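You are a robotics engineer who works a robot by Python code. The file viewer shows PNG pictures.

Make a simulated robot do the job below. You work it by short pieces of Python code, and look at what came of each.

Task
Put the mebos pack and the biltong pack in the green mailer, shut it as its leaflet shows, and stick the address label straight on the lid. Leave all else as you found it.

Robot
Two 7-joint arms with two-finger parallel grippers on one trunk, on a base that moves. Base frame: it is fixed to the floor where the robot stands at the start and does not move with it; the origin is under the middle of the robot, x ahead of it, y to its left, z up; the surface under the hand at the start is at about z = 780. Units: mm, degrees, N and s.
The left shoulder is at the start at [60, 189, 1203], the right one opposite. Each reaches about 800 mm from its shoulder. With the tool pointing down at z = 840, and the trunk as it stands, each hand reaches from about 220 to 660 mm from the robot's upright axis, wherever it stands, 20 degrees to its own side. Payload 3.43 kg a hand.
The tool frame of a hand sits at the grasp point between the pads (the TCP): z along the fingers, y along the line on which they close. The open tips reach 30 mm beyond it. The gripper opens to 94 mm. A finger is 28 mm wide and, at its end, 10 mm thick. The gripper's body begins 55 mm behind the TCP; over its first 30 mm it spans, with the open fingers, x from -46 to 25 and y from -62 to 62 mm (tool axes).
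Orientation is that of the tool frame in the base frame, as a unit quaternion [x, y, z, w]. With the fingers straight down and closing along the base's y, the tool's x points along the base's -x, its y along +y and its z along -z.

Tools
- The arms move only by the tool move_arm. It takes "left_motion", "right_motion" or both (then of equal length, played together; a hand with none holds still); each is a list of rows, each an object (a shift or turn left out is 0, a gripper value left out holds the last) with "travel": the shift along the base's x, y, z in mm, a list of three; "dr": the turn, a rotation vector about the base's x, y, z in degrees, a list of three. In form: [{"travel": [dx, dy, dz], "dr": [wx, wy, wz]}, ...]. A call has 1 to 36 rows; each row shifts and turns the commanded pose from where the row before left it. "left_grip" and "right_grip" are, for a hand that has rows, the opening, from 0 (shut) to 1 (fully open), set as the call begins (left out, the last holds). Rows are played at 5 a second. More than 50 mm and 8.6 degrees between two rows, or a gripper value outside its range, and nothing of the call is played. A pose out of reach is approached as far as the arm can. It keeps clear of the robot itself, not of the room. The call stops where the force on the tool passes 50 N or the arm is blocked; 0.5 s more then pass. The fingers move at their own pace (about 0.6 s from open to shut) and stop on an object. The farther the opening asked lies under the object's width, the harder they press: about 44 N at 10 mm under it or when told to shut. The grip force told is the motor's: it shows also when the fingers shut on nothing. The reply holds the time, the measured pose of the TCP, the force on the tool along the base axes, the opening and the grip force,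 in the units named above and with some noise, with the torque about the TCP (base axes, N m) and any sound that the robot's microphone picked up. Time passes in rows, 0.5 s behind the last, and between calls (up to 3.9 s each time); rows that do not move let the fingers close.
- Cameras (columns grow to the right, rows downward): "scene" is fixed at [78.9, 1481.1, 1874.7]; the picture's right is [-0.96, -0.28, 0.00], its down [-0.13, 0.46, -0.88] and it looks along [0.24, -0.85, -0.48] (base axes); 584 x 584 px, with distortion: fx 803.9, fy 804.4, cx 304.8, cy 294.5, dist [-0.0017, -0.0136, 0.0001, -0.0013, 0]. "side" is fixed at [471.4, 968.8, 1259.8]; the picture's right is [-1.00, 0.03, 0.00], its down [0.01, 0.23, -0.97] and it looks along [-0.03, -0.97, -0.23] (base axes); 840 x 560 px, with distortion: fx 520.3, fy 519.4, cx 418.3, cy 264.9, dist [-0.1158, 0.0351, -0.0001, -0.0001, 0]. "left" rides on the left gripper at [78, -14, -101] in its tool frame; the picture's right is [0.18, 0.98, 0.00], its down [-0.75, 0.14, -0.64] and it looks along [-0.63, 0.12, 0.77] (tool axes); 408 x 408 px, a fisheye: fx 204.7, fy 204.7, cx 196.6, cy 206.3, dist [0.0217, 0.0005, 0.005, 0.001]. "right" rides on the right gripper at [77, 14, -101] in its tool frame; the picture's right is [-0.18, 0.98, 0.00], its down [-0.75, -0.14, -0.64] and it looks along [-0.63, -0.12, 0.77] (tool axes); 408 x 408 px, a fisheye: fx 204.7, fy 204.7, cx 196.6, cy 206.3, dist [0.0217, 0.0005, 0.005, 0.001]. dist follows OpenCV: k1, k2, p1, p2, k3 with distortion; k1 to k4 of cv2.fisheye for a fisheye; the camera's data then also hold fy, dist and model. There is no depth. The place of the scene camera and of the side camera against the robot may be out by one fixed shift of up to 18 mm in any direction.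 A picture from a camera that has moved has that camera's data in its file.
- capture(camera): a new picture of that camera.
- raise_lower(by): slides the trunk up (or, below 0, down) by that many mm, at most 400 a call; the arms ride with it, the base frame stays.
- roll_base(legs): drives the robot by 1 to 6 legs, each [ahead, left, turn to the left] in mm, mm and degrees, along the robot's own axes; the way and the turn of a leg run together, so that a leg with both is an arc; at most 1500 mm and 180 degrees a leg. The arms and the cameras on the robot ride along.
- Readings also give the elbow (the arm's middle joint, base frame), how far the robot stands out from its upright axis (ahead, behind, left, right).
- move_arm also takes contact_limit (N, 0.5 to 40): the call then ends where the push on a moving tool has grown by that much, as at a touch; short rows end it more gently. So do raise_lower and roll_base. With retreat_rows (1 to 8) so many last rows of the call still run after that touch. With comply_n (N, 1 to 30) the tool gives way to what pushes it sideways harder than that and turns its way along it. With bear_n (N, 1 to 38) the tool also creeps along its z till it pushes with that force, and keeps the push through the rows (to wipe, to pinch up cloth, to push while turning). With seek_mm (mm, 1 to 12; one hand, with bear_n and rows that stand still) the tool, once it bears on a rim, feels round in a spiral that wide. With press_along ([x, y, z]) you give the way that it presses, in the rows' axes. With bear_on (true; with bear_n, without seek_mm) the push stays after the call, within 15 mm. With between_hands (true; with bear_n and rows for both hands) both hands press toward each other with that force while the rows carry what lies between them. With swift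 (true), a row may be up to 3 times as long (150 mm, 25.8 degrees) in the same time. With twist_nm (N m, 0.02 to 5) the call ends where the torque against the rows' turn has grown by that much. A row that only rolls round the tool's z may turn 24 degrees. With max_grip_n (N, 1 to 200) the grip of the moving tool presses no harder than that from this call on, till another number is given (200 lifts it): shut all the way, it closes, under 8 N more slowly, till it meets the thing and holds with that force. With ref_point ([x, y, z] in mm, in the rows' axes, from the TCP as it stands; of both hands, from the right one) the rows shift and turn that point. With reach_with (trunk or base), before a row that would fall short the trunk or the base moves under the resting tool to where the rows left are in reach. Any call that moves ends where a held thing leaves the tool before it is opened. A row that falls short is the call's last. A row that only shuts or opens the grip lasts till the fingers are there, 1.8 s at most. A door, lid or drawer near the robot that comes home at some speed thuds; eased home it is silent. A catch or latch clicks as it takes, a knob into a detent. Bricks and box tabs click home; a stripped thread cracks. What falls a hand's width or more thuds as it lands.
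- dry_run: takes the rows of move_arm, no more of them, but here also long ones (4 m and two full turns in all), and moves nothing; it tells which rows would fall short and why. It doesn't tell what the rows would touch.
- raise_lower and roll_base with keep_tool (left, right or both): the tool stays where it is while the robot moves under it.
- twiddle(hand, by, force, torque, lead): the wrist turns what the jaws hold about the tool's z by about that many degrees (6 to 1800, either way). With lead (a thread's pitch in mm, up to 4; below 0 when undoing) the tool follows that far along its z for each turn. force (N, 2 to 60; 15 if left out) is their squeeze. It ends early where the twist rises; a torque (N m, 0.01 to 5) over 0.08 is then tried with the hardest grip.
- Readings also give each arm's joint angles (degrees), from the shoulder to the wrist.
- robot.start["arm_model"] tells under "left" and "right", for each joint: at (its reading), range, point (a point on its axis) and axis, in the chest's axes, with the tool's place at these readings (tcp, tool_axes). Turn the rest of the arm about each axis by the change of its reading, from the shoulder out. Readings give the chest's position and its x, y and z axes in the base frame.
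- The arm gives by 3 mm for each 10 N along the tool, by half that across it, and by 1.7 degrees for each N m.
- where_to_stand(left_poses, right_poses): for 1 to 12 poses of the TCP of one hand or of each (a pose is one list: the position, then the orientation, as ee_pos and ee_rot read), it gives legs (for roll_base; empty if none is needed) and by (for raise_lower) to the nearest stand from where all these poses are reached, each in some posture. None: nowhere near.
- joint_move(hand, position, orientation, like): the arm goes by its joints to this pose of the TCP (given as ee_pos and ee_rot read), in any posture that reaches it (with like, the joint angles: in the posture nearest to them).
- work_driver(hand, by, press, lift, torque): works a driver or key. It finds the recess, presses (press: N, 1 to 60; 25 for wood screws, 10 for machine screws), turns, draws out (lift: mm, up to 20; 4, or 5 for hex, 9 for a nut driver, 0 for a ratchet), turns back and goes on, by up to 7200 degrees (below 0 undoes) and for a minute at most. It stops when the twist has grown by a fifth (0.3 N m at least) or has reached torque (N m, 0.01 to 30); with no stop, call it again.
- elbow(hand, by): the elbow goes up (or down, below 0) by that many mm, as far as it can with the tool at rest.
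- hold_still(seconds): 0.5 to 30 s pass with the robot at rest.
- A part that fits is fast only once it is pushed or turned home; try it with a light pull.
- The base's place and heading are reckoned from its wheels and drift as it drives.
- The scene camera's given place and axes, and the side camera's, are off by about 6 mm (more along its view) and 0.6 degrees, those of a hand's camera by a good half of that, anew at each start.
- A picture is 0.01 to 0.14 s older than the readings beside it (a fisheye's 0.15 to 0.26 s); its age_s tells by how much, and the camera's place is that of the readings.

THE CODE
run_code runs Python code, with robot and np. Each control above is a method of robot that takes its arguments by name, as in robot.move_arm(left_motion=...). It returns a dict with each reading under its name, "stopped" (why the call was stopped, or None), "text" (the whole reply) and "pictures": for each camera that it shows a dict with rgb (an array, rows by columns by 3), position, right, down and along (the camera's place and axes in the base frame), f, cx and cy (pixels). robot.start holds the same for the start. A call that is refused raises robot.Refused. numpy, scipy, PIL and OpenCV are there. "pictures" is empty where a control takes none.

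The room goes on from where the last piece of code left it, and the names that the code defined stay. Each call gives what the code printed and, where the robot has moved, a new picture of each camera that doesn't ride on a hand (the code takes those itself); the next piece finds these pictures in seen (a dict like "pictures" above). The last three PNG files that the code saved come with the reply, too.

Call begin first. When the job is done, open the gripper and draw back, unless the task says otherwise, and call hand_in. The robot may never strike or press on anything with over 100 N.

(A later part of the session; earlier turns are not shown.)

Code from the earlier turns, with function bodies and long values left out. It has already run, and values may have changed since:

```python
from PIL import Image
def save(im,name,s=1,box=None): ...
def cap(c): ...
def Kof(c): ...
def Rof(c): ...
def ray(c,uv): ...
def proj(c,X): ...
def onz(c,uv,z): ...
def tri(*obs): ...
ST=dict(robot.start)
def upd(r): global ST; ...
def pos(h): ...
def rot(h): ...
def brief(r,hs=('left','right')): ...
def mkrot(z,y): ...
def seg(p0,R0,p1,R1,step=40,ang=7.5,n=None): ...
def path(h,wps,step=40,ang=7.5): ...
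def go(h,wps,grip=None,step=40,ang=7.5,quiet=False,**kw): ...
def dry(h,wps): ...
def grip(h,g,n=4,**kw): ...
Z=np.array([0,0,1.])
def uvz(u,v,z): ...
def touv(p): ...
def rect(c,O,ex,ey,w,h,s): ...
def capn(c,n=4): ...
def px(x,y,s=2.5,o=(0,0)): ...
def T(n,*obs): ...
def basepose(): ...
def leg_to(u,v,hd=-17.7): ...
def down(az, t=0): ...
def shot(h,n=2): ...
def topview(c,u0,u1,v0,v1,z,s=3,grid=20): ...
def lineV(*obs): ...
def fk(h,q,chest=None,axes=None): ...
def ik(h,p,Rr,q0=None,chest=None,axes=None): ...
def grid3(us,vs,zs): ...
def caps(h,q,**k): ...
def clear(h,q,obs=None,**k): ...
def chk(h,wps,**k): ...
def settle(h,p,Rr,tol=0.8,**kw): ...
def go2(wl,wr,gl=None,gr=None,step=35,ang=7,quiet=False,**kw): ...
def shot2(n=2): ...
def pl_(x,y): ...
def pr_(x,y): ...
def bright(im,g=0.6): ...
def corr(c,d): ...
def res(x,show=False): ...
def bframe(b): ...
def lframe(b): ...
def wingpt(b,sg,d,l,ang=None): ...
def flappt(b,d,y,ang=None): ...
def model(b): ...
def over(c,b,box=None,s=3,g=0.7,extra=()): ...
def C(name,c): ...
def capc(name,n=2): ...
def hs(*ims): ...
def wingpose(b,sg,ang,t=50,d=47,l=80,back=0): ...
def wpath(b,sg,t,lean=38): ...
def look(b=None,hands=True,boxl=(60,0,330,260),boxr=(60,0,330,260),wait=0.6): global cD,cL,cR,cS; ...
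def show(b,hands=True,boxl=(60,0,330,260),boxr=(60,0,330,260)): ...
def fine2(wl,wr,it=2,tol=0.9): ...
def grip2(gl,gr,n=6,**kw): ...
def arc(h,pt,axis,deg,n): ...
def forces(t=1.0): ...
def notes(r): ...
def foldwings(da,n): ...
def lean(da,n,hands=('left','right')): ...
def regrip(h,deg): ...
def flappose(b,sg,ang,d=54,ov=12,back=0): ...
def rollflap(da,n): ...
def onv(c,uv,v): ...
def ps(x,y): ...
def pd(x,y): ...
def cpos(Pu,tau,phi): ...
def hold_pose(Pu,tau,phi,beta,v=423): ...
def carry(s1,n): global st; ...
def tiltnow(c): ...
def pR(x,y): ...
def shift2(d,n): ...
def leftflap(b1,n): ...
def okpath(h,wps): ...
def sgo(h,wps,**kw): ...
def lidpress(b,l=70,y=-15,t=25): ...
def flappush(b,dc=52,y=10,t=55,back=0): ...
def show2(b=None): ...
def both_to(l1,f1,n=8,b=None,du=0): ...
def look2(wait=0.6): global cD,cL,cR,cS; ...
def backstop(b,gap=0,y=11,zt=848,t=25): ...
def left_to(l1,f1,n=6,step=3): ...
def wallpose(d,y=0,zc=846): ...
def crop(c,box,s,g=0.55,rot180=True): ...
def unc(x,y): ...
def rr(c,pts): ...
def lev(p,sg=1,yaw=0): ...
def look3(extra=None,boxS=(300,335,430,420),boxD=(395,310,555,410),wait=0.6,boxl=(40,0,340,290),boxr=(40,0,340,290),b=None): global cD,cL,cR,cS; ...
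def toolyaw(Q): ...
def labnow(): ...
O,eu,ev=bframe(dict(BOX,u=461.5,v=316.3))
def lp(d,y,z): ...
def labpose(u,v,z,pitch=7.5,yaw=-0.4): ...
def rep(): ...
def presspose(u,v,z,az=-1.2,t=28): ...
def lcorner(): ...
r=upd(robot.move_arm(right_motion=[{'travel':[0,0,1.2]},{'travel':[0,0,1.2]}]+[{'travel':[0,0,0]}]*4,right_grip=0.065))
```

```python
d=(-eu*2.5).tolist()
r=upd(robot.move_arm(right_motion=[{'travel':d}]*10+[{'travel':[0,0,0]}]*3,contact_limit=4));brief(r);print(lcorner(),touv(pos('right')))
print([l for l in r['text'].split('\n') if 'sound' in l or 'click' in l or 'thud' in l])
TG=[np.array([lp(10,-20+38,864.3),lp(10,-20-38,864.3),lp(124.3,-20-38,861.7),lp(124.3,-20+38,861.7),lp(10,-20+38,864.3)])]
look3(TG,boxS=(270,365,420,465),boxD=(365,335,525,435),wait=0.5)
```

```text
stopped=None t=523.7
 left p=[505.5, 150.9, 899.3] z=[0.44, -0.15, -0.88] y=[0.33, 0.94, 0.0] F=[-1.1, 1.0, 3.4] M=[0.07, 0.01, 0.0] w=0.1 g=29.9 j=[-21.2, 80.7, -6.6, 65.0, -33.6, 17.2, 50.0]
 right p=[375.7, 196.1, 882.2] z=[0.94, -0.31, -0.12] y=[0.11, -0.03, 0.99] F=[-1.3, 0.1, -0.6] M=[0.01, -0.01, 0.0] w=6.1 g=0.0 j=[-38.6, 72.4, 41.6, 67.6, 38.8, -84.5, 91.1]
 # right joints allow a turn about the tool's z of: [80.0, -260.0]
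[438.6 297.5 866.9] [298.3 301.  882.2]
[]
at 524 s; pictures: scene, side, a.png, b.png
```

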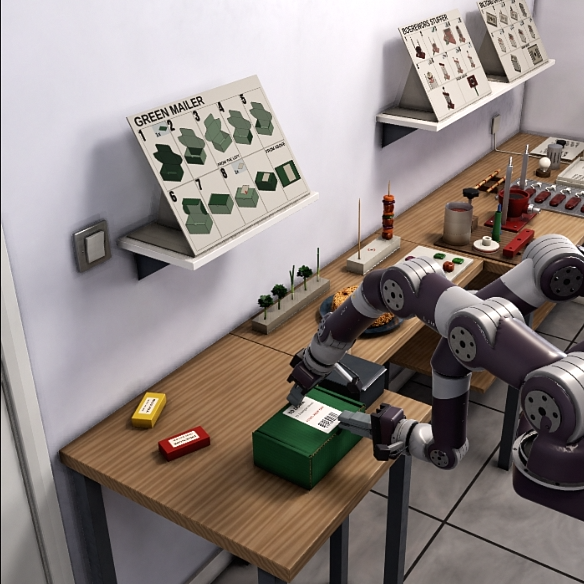

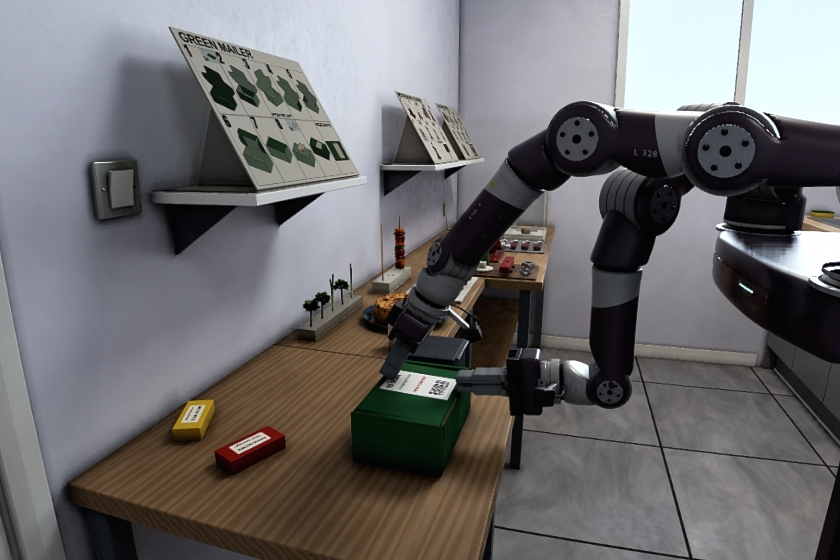

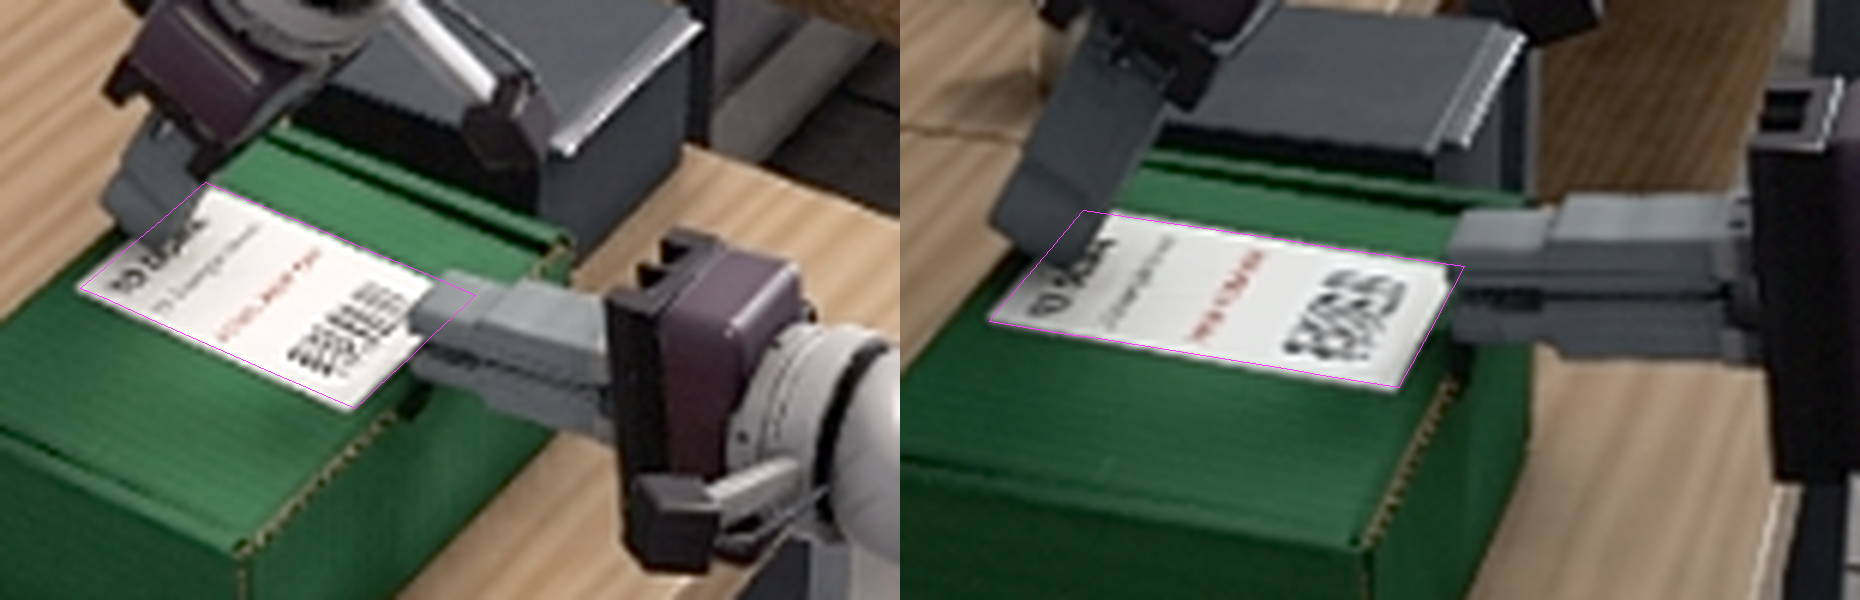

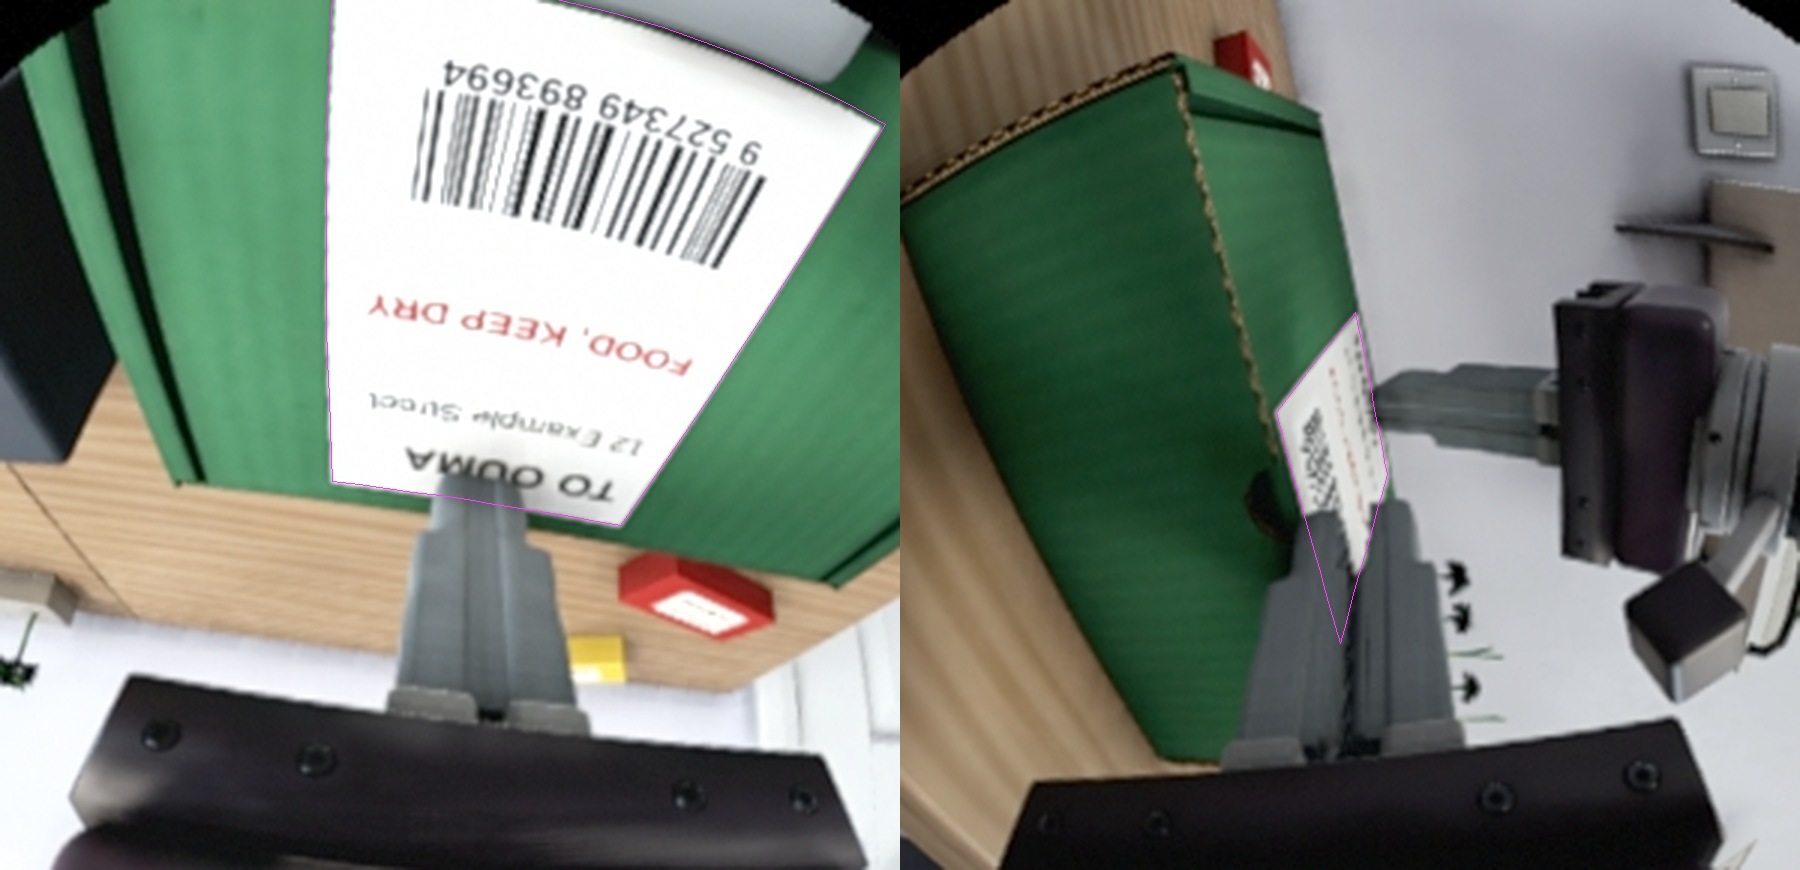

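```python
r=sgo('right',[(uvz(270,300,885),None),(uvz(260,170,930),lev(15))],step=25)
def lidz(u): return 864.5-(461.5-u)*0.023
def press_at(d,y,N=7,n=7):
    c=touv(lp(d,y,864));z0=lidz(c[0])+2.7
    r=sgo('left',[(pos('left')+Z*10,None),presspose(c[0],c[1],z0+10),presspose(c[0],c[1],z0+3.5)],step=15)
    r=upd(robot.move_arm(left_motion=[{'travel':[0,0,-1.2]}]*6,contact_limit=2.5))
    r=upd(robot.move_arm(left_motion=[{'travel':[0,0,0]}]*n,bear_n=N,press_along=[0,0,-1]))
    print((d,y),lcorner().round(1),ST['left_force'],r['stopped'],[l for l in r['text'].split('\n') if 'sound' in l or 'click' in l or 'thud' in l or 'crack' in l])
    return r
r=upd(robot.move_arm(left_motion=[{'travel':[0,0,0]}]*6,bear_n=8,press_along=[0,0,-1]));print(lcorner(),ST['left_force'])
r=press_at(67,-20,8,9)
print(r['text'][-600:])
r=sgo('left',[(pos('left')+Z*15,None)],step=8)
look3(TG,boxS=(270,365,420,465),boxD=(365,335,525,435),wait=0.5)
```

```text
[438.9 296.  865.5] [0.0, 0.7, 7.1]
(67, -20) [395.1 297.5 864.6] [-0.6, 1.5, 6.5] None []
, 0.47, 0.359, 0.49]
right_force: [-0.3, -0.1, -0.3]
right_mean force: [-0.21, 0.01, 0.13]
right_moment: [0.01, 0.0, -0.01]
right_gripper_width: 6.1
right_gripper_force: 0.0
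right_joint angles: [-16.0, 50.7, 54.5, 92.3, 15.0, -91.6, 94.7]
right_elbow: [157.7, 142.2, 1253.7]
left joints allow a turn about the tool's z of: [260.0, -130.0]
trunk travel left (down, up): [-799.0, 191.0]
robot x, y, heading: [-106.2, 347.9, -18.0]
stands out: [627.0, 261.0, 274.0, 270.0]
chest position: [-106.6, 348.7, 1227.1]
chest axes: [[0.9516, -0.3075, -0.0012], [0.3075, 0.9516, 0.0002], [0.0011, -0.0005, 1.0]]
at 534 s; pictures: scene, side, a.png, b.png
```

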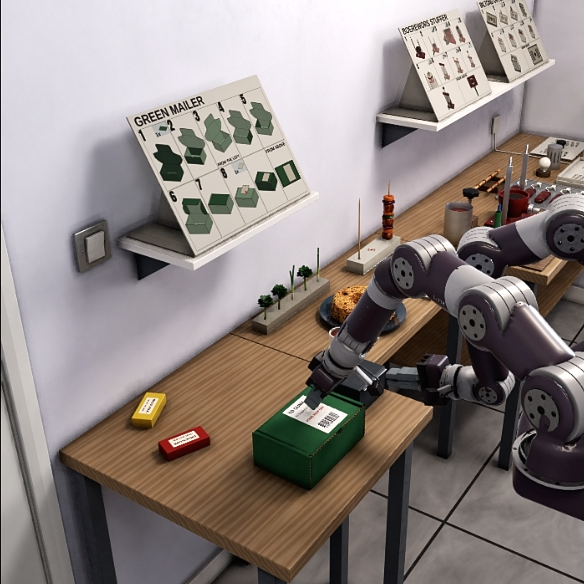

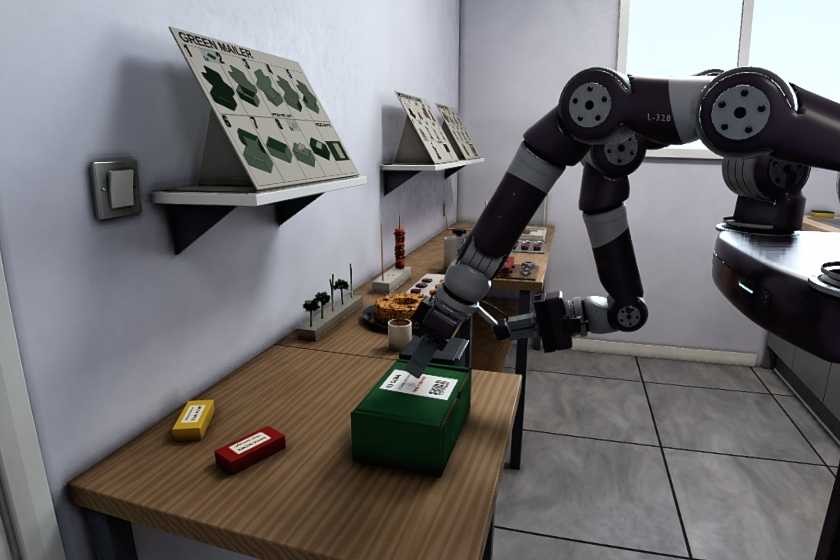

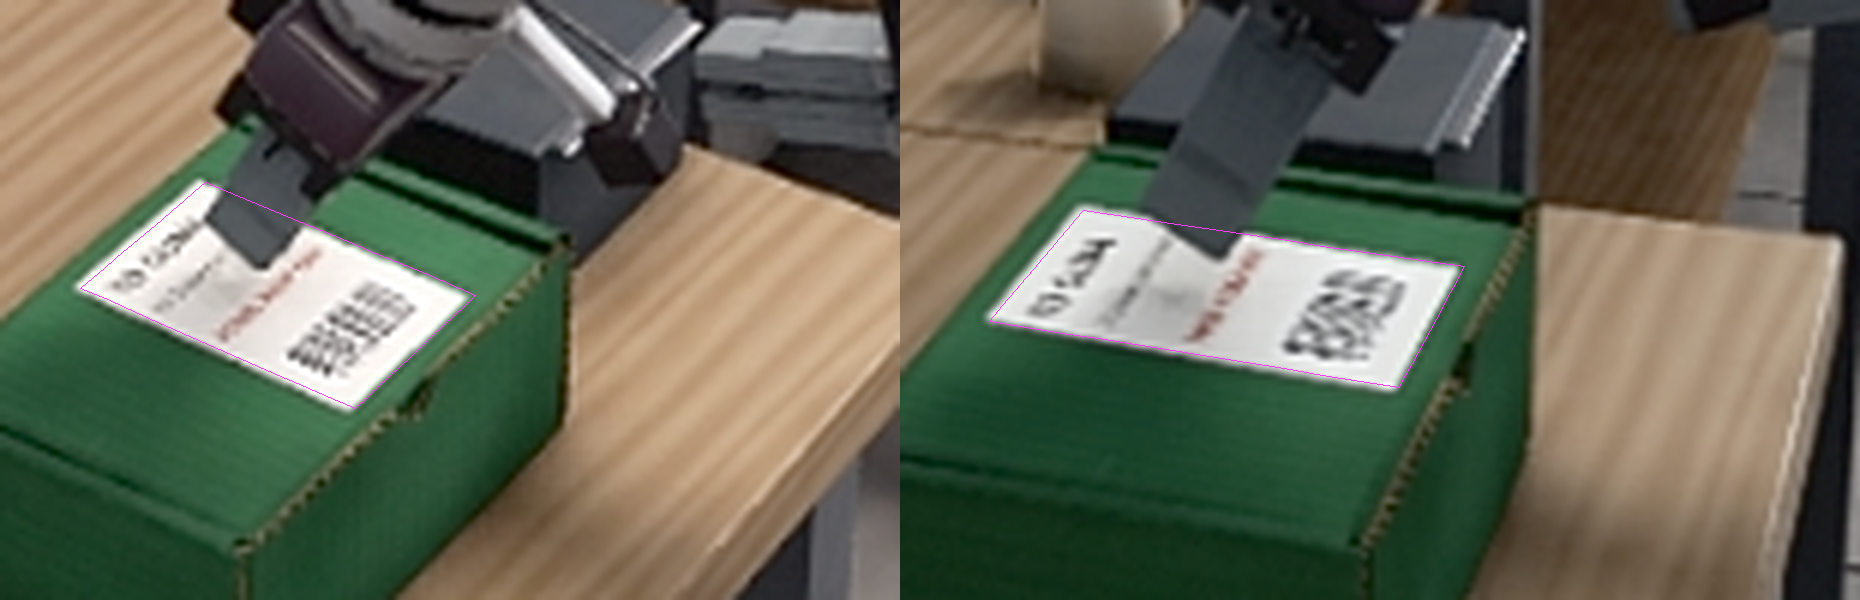

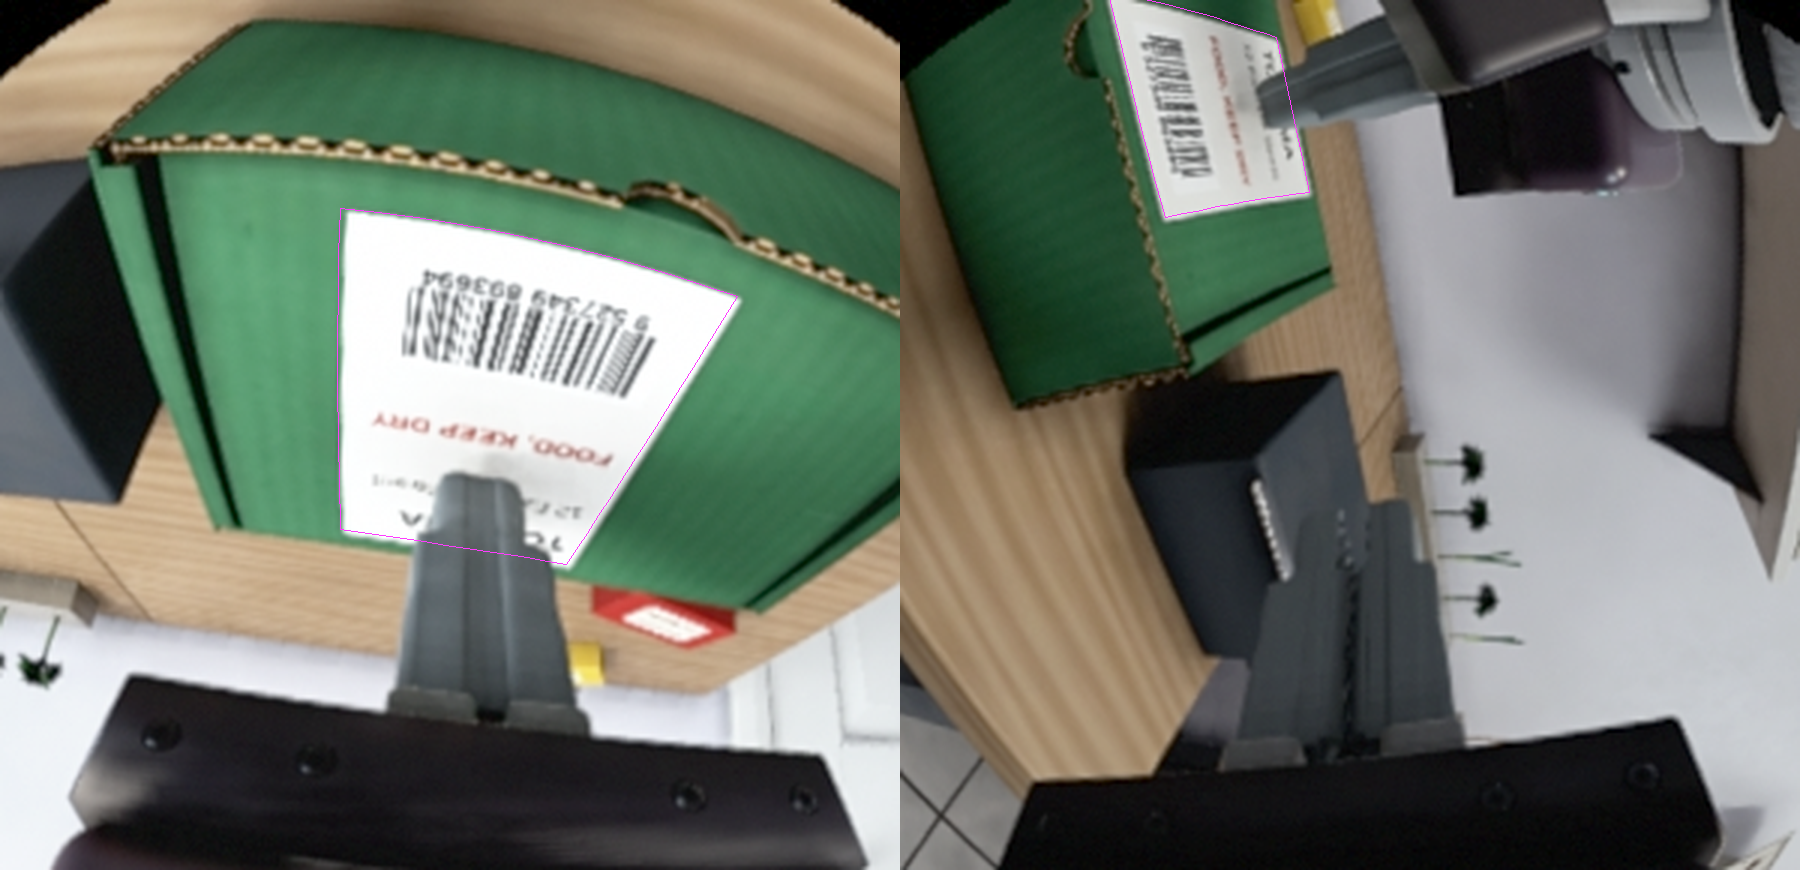

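```python
r=sgo('right',[(uvz(230,70,960),lev(20))],step=30)
for d,y,N in ((114,-20,8),(114,4,8),(114,-44,8),(90,-20,8),(67,-44,9),(67,4,9),(44,-20,10),(20,4,9),(20,-44,9),(67,-20,12)):
    r=press_at(d,y,N,9)
r=sgo('left',[(pos('left')+Z*20,None)],step=8)
look3(TG,boxS=(270,365,420,465),boxD=(365,335,525,435),wait=0.5)
```

```text
(114, -20) [348.7 300.8 863.1] [0.1, 1.4, 7.9] None []
(114, 4) [348.3 321.1 862.1] [-1.6, 0.4, 8.8] None []
(114, -44) [347.6 276.1 862. ] [1.2, 1.4, 6.4] None []
(90, -20) [370.1 297.2 863.6] [0.7, -0.3, 6.8] None []
(67, -44) [393.8 273.7 864.1] [0.5, -0.3, 8.1] None []
(67, 4) [394.6 322.2 865.8] [-0.2, 0.9, 8.1] None []
(44, -20) [416.7 297.4 864.8] [-1.9, -0.1, 10.4] None []
(20, 4) [441.6 322.1 866.1] [0.5, 0.8, 7.6] None []
(20, -44) [439.1 273.9 865.5] [-0.8, 0.0, 8.4] None []
(67, -20) [397.1 298.1 864. ] [-0.2, 1.9, 12.1] None []
at 584 s; pictures: scene, side, a.png, b.png
```

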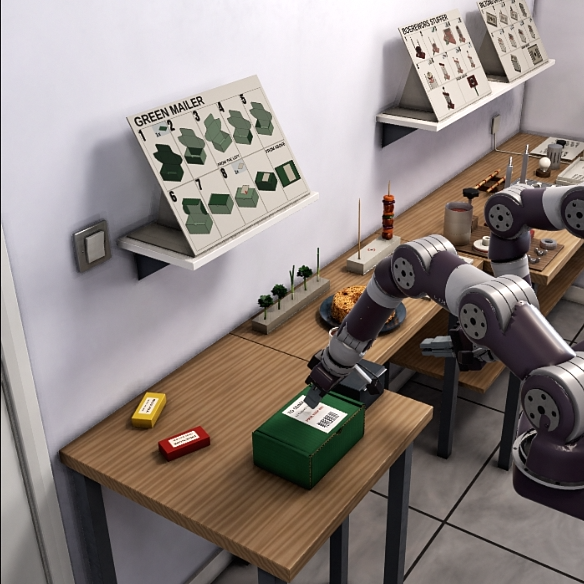

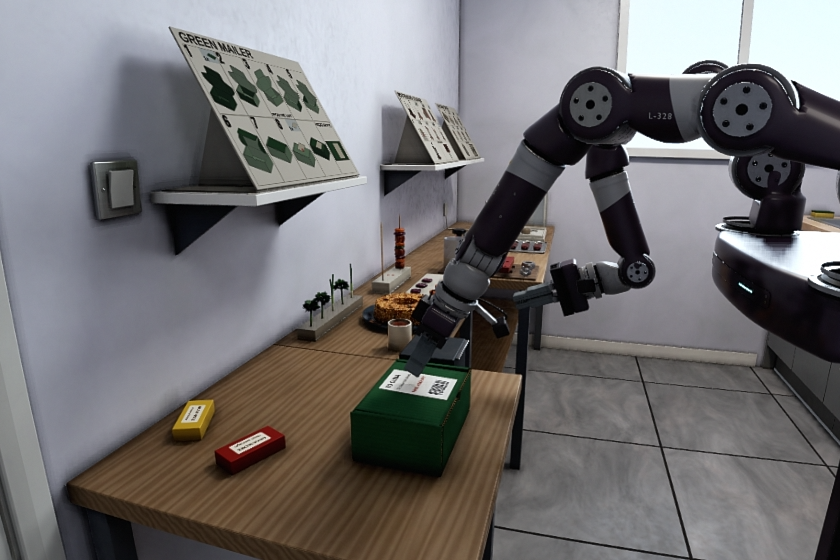

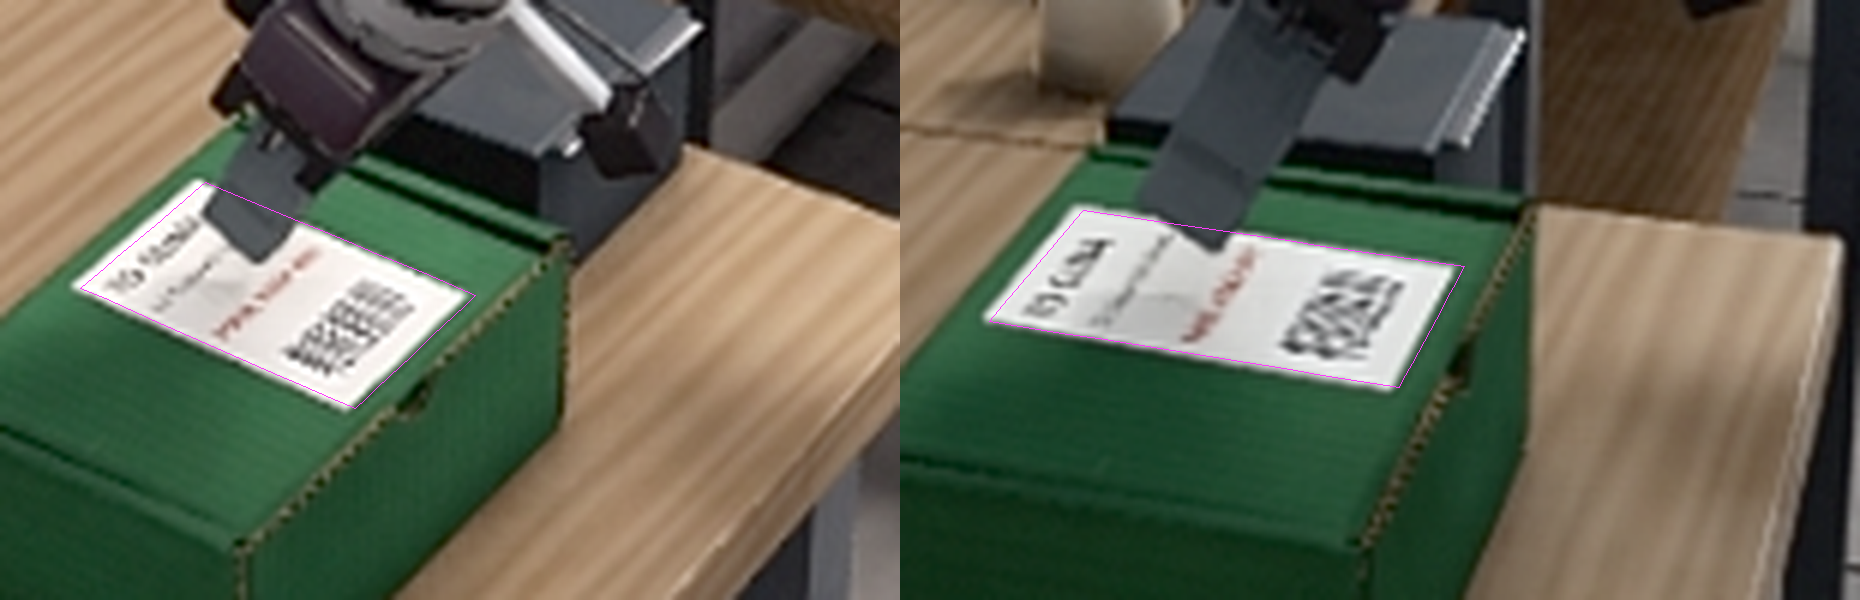

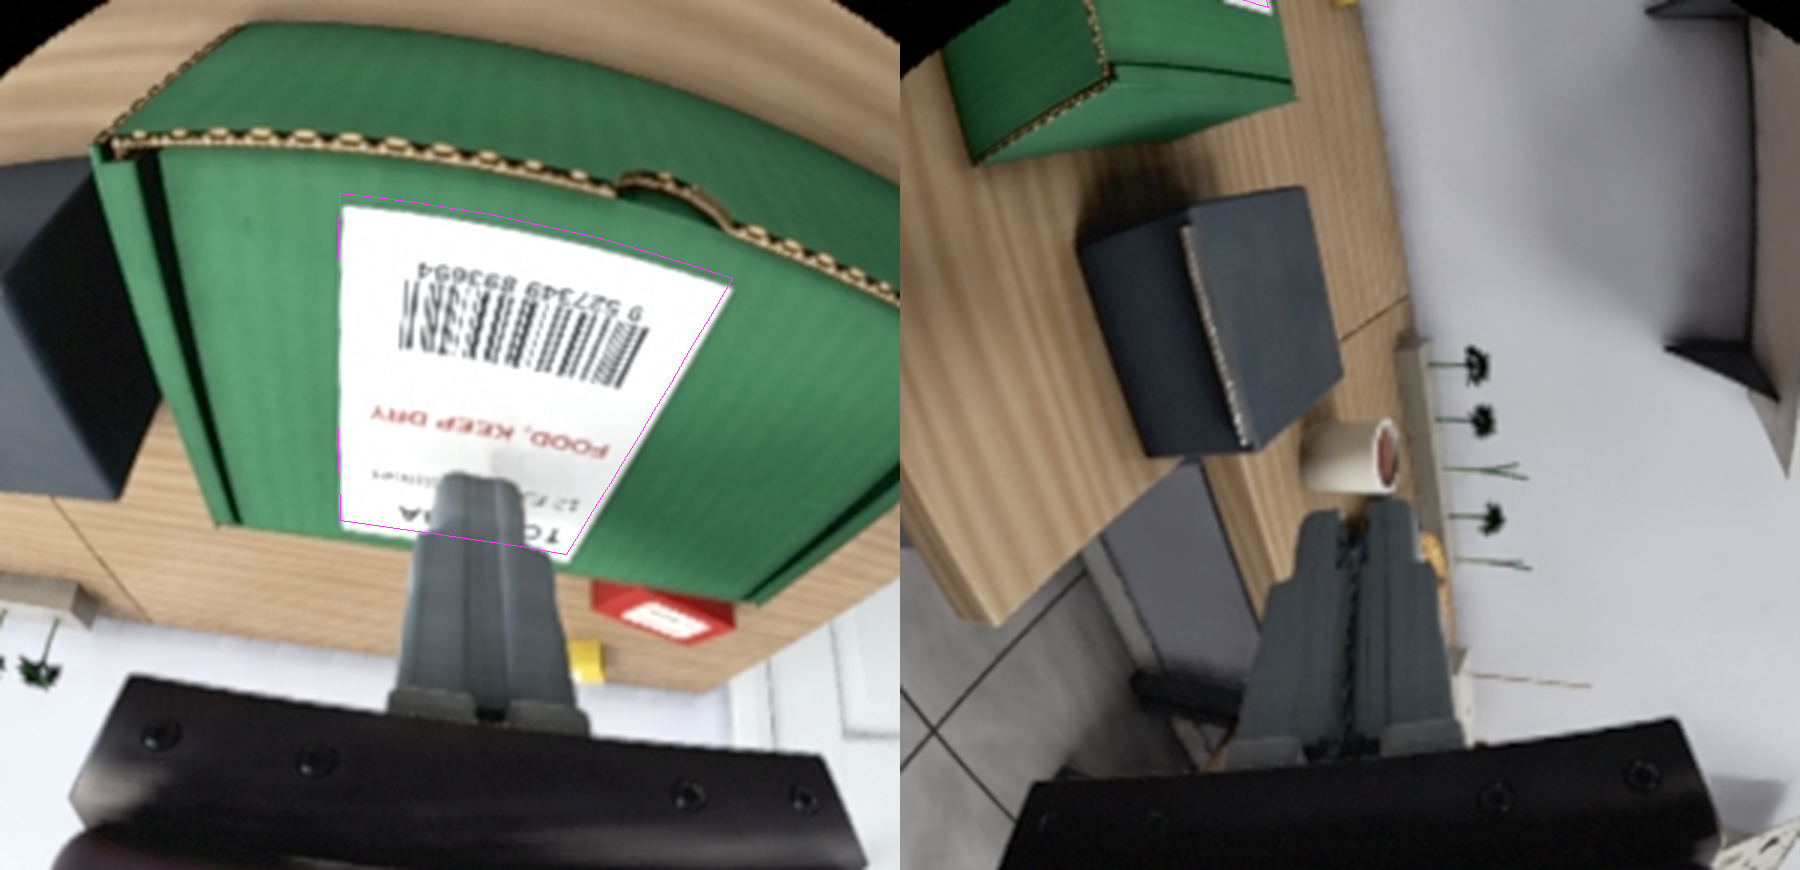

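```python
VP=(uvz(405,310,990),down(-12,25))
r=sgo('left',[VP]);upd(robot.hold_still(seconds=0.8));V1=capc('left',3)
c=touv(lp(67,-20,864))
r=sgo('left',[presspose(c[0],c[1],880),presspose(c[0],c[1],869)],step=25)
r=upd(robot.move_arm(left_motion=[{'travel':[0,0,-1.2]}]*6,contact_limit=2.5))
r=upd(robot.move_arm(left_motion=[{'travel':[0,0,0]}]*5,bear_n=3,press_along=[0,0,-1]));print(lcorner(),ST['left_force'])
r=upd(robot.move_arm(left_motion=[{'travel':(-eu*1.0).tolist()}]*5+[{'travel':[0,0,0]}]*2,bear_n=3,press_along=[0,0,-1]));print(lcorner(),ST['left_force'])
r=sgo('left',[(pos('left')+Z*15,None),VP],step=20);upd(robot.hold_still(seconds=0.8));V2=capc('left',3)
save(hs(topview(V1,305,485,195,445,863.5,3.6),topview(V2,305,485,195,445,863.5,3.6)),'a.png')
```

```text
[395.4 294.8 864.7] [0.0, 2.6, 2.5]
[390.3 294.7 864.3] [1.4, -1.1, 2.3]
at 594 s; pictures: scene, side, a.png
```

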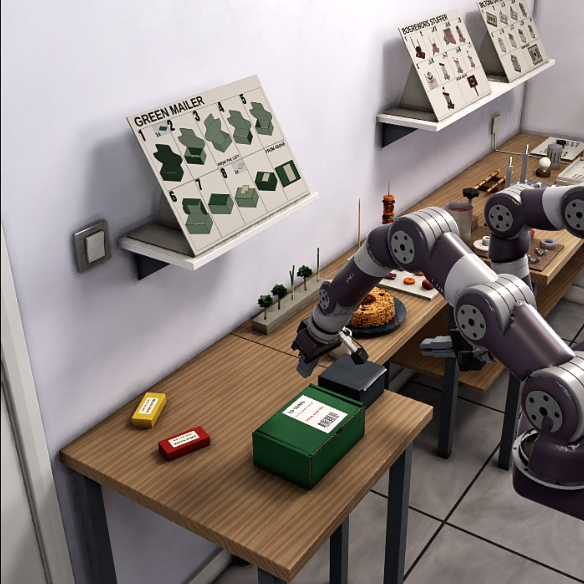

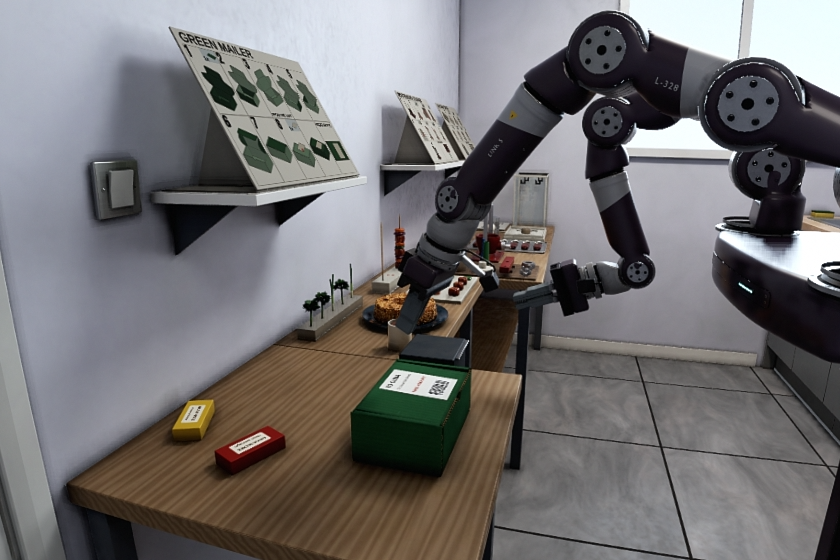

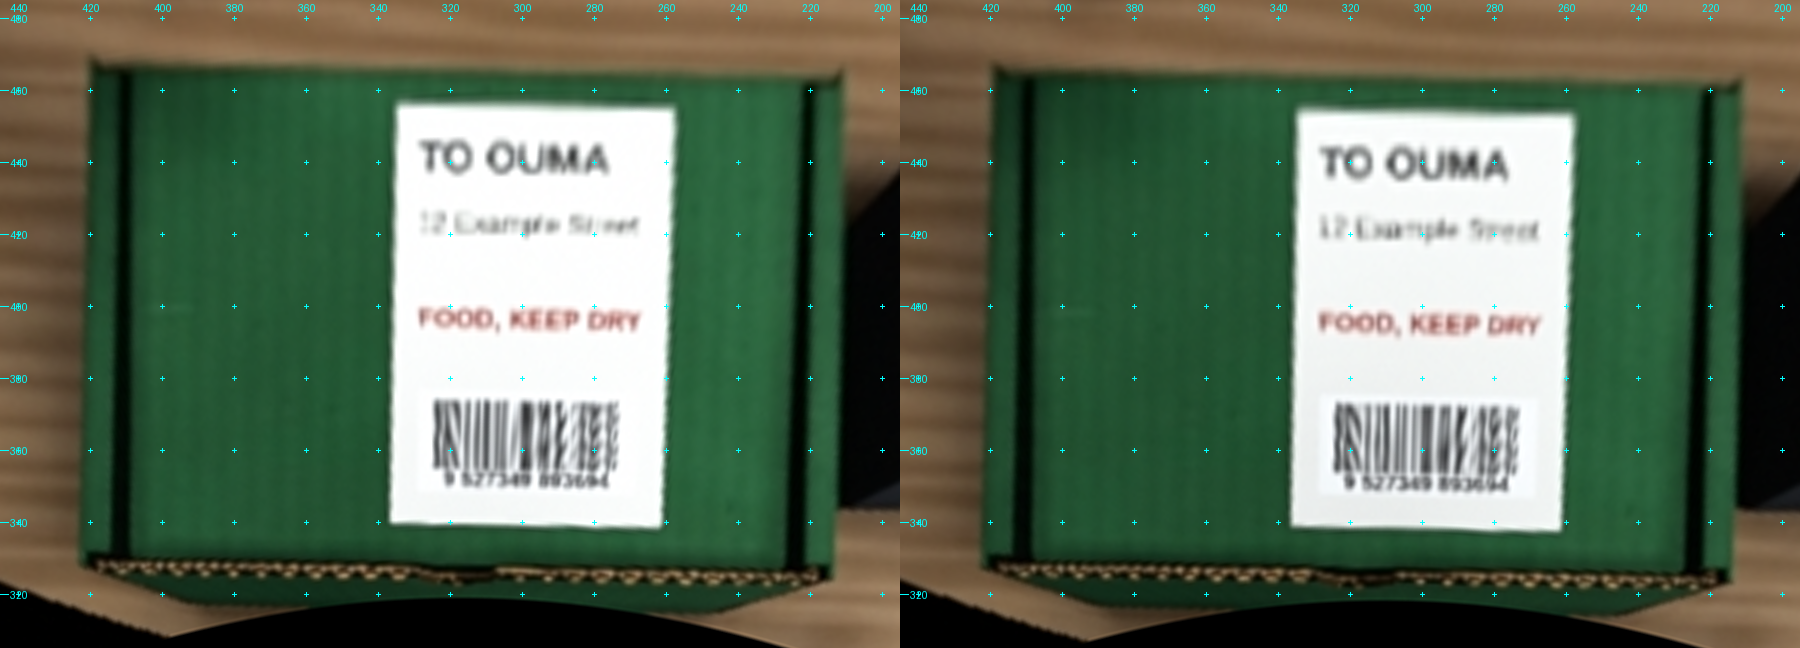

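```python
r=sgo('left',[(uvz(330,400,1060),down(-8,25)),(uvz(220,480,1060),down(0,25))],grip=1.0)
r=sgo('right',[(uvz(200,90,1010),lev(35))],grip=1.0)
r=upd(robot.hold_still(seconds=4));brief(r)
cS,cD=capc('scene',2),capc('side',2);cL=capc('left')
s0=robot.start['pictures'] if 'pictures' in robot.start else robot.start
print(list(s0.keys())[:8])
def cr(a,box,s): 
    I=Image.fromarray(np.array(a).astype(np.uint8)).crop(box);return np.array(I.resize((int(I.width*s),int(I.height*s)),Image.LANCZOS))
save(hs(cr(s0['scene']['rgb'],(60,180,480,540),2.2),cr(cS['rgb'],(60,180,480,540),2.2)),'a.png')
save(hs(cr(s0['side']['rgb'],(140,180,570,500),2.2),cr(cD['rgb'],(140,180,570,500),2.2)),'b.png')
save(hs(cr(cS['rgb'],(245,365,395,500),5.6),cr(cD['rgb'],(340,325,500,485),4.8)),'c.png')
```

```text
stopped=None t=601.1
 left p=[355.3, 396.2, 1062.1] z=[0.4, -0.13, -0.91] y=[0.31, 0.95, 0.0] F=[0.3, 0.4, -0.5] M=[-0.02, 0.02, -0.06] w=93.7 g=0.0 j=[-0.4, -1.3, 44.7, 111.3, -47.9, 0.5, 48.3]
 right p=[214.3, 22.5, 1008.8] z=[0.78, -0.25, -0.57] y=[0.54, -0.18, 0.82] F=[0.4, 0.4, -0.7] M=[-0.01, 0.02, -0.01] w=94.1 g=0.1 j=[6.9, 21.3, 49.0, 125.7, -6.1, -71.2, 88.1]
['scene', 'right', 'left', 'side']
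at 601 s; pictures: scene, side, a.png, b.png, c.png
```

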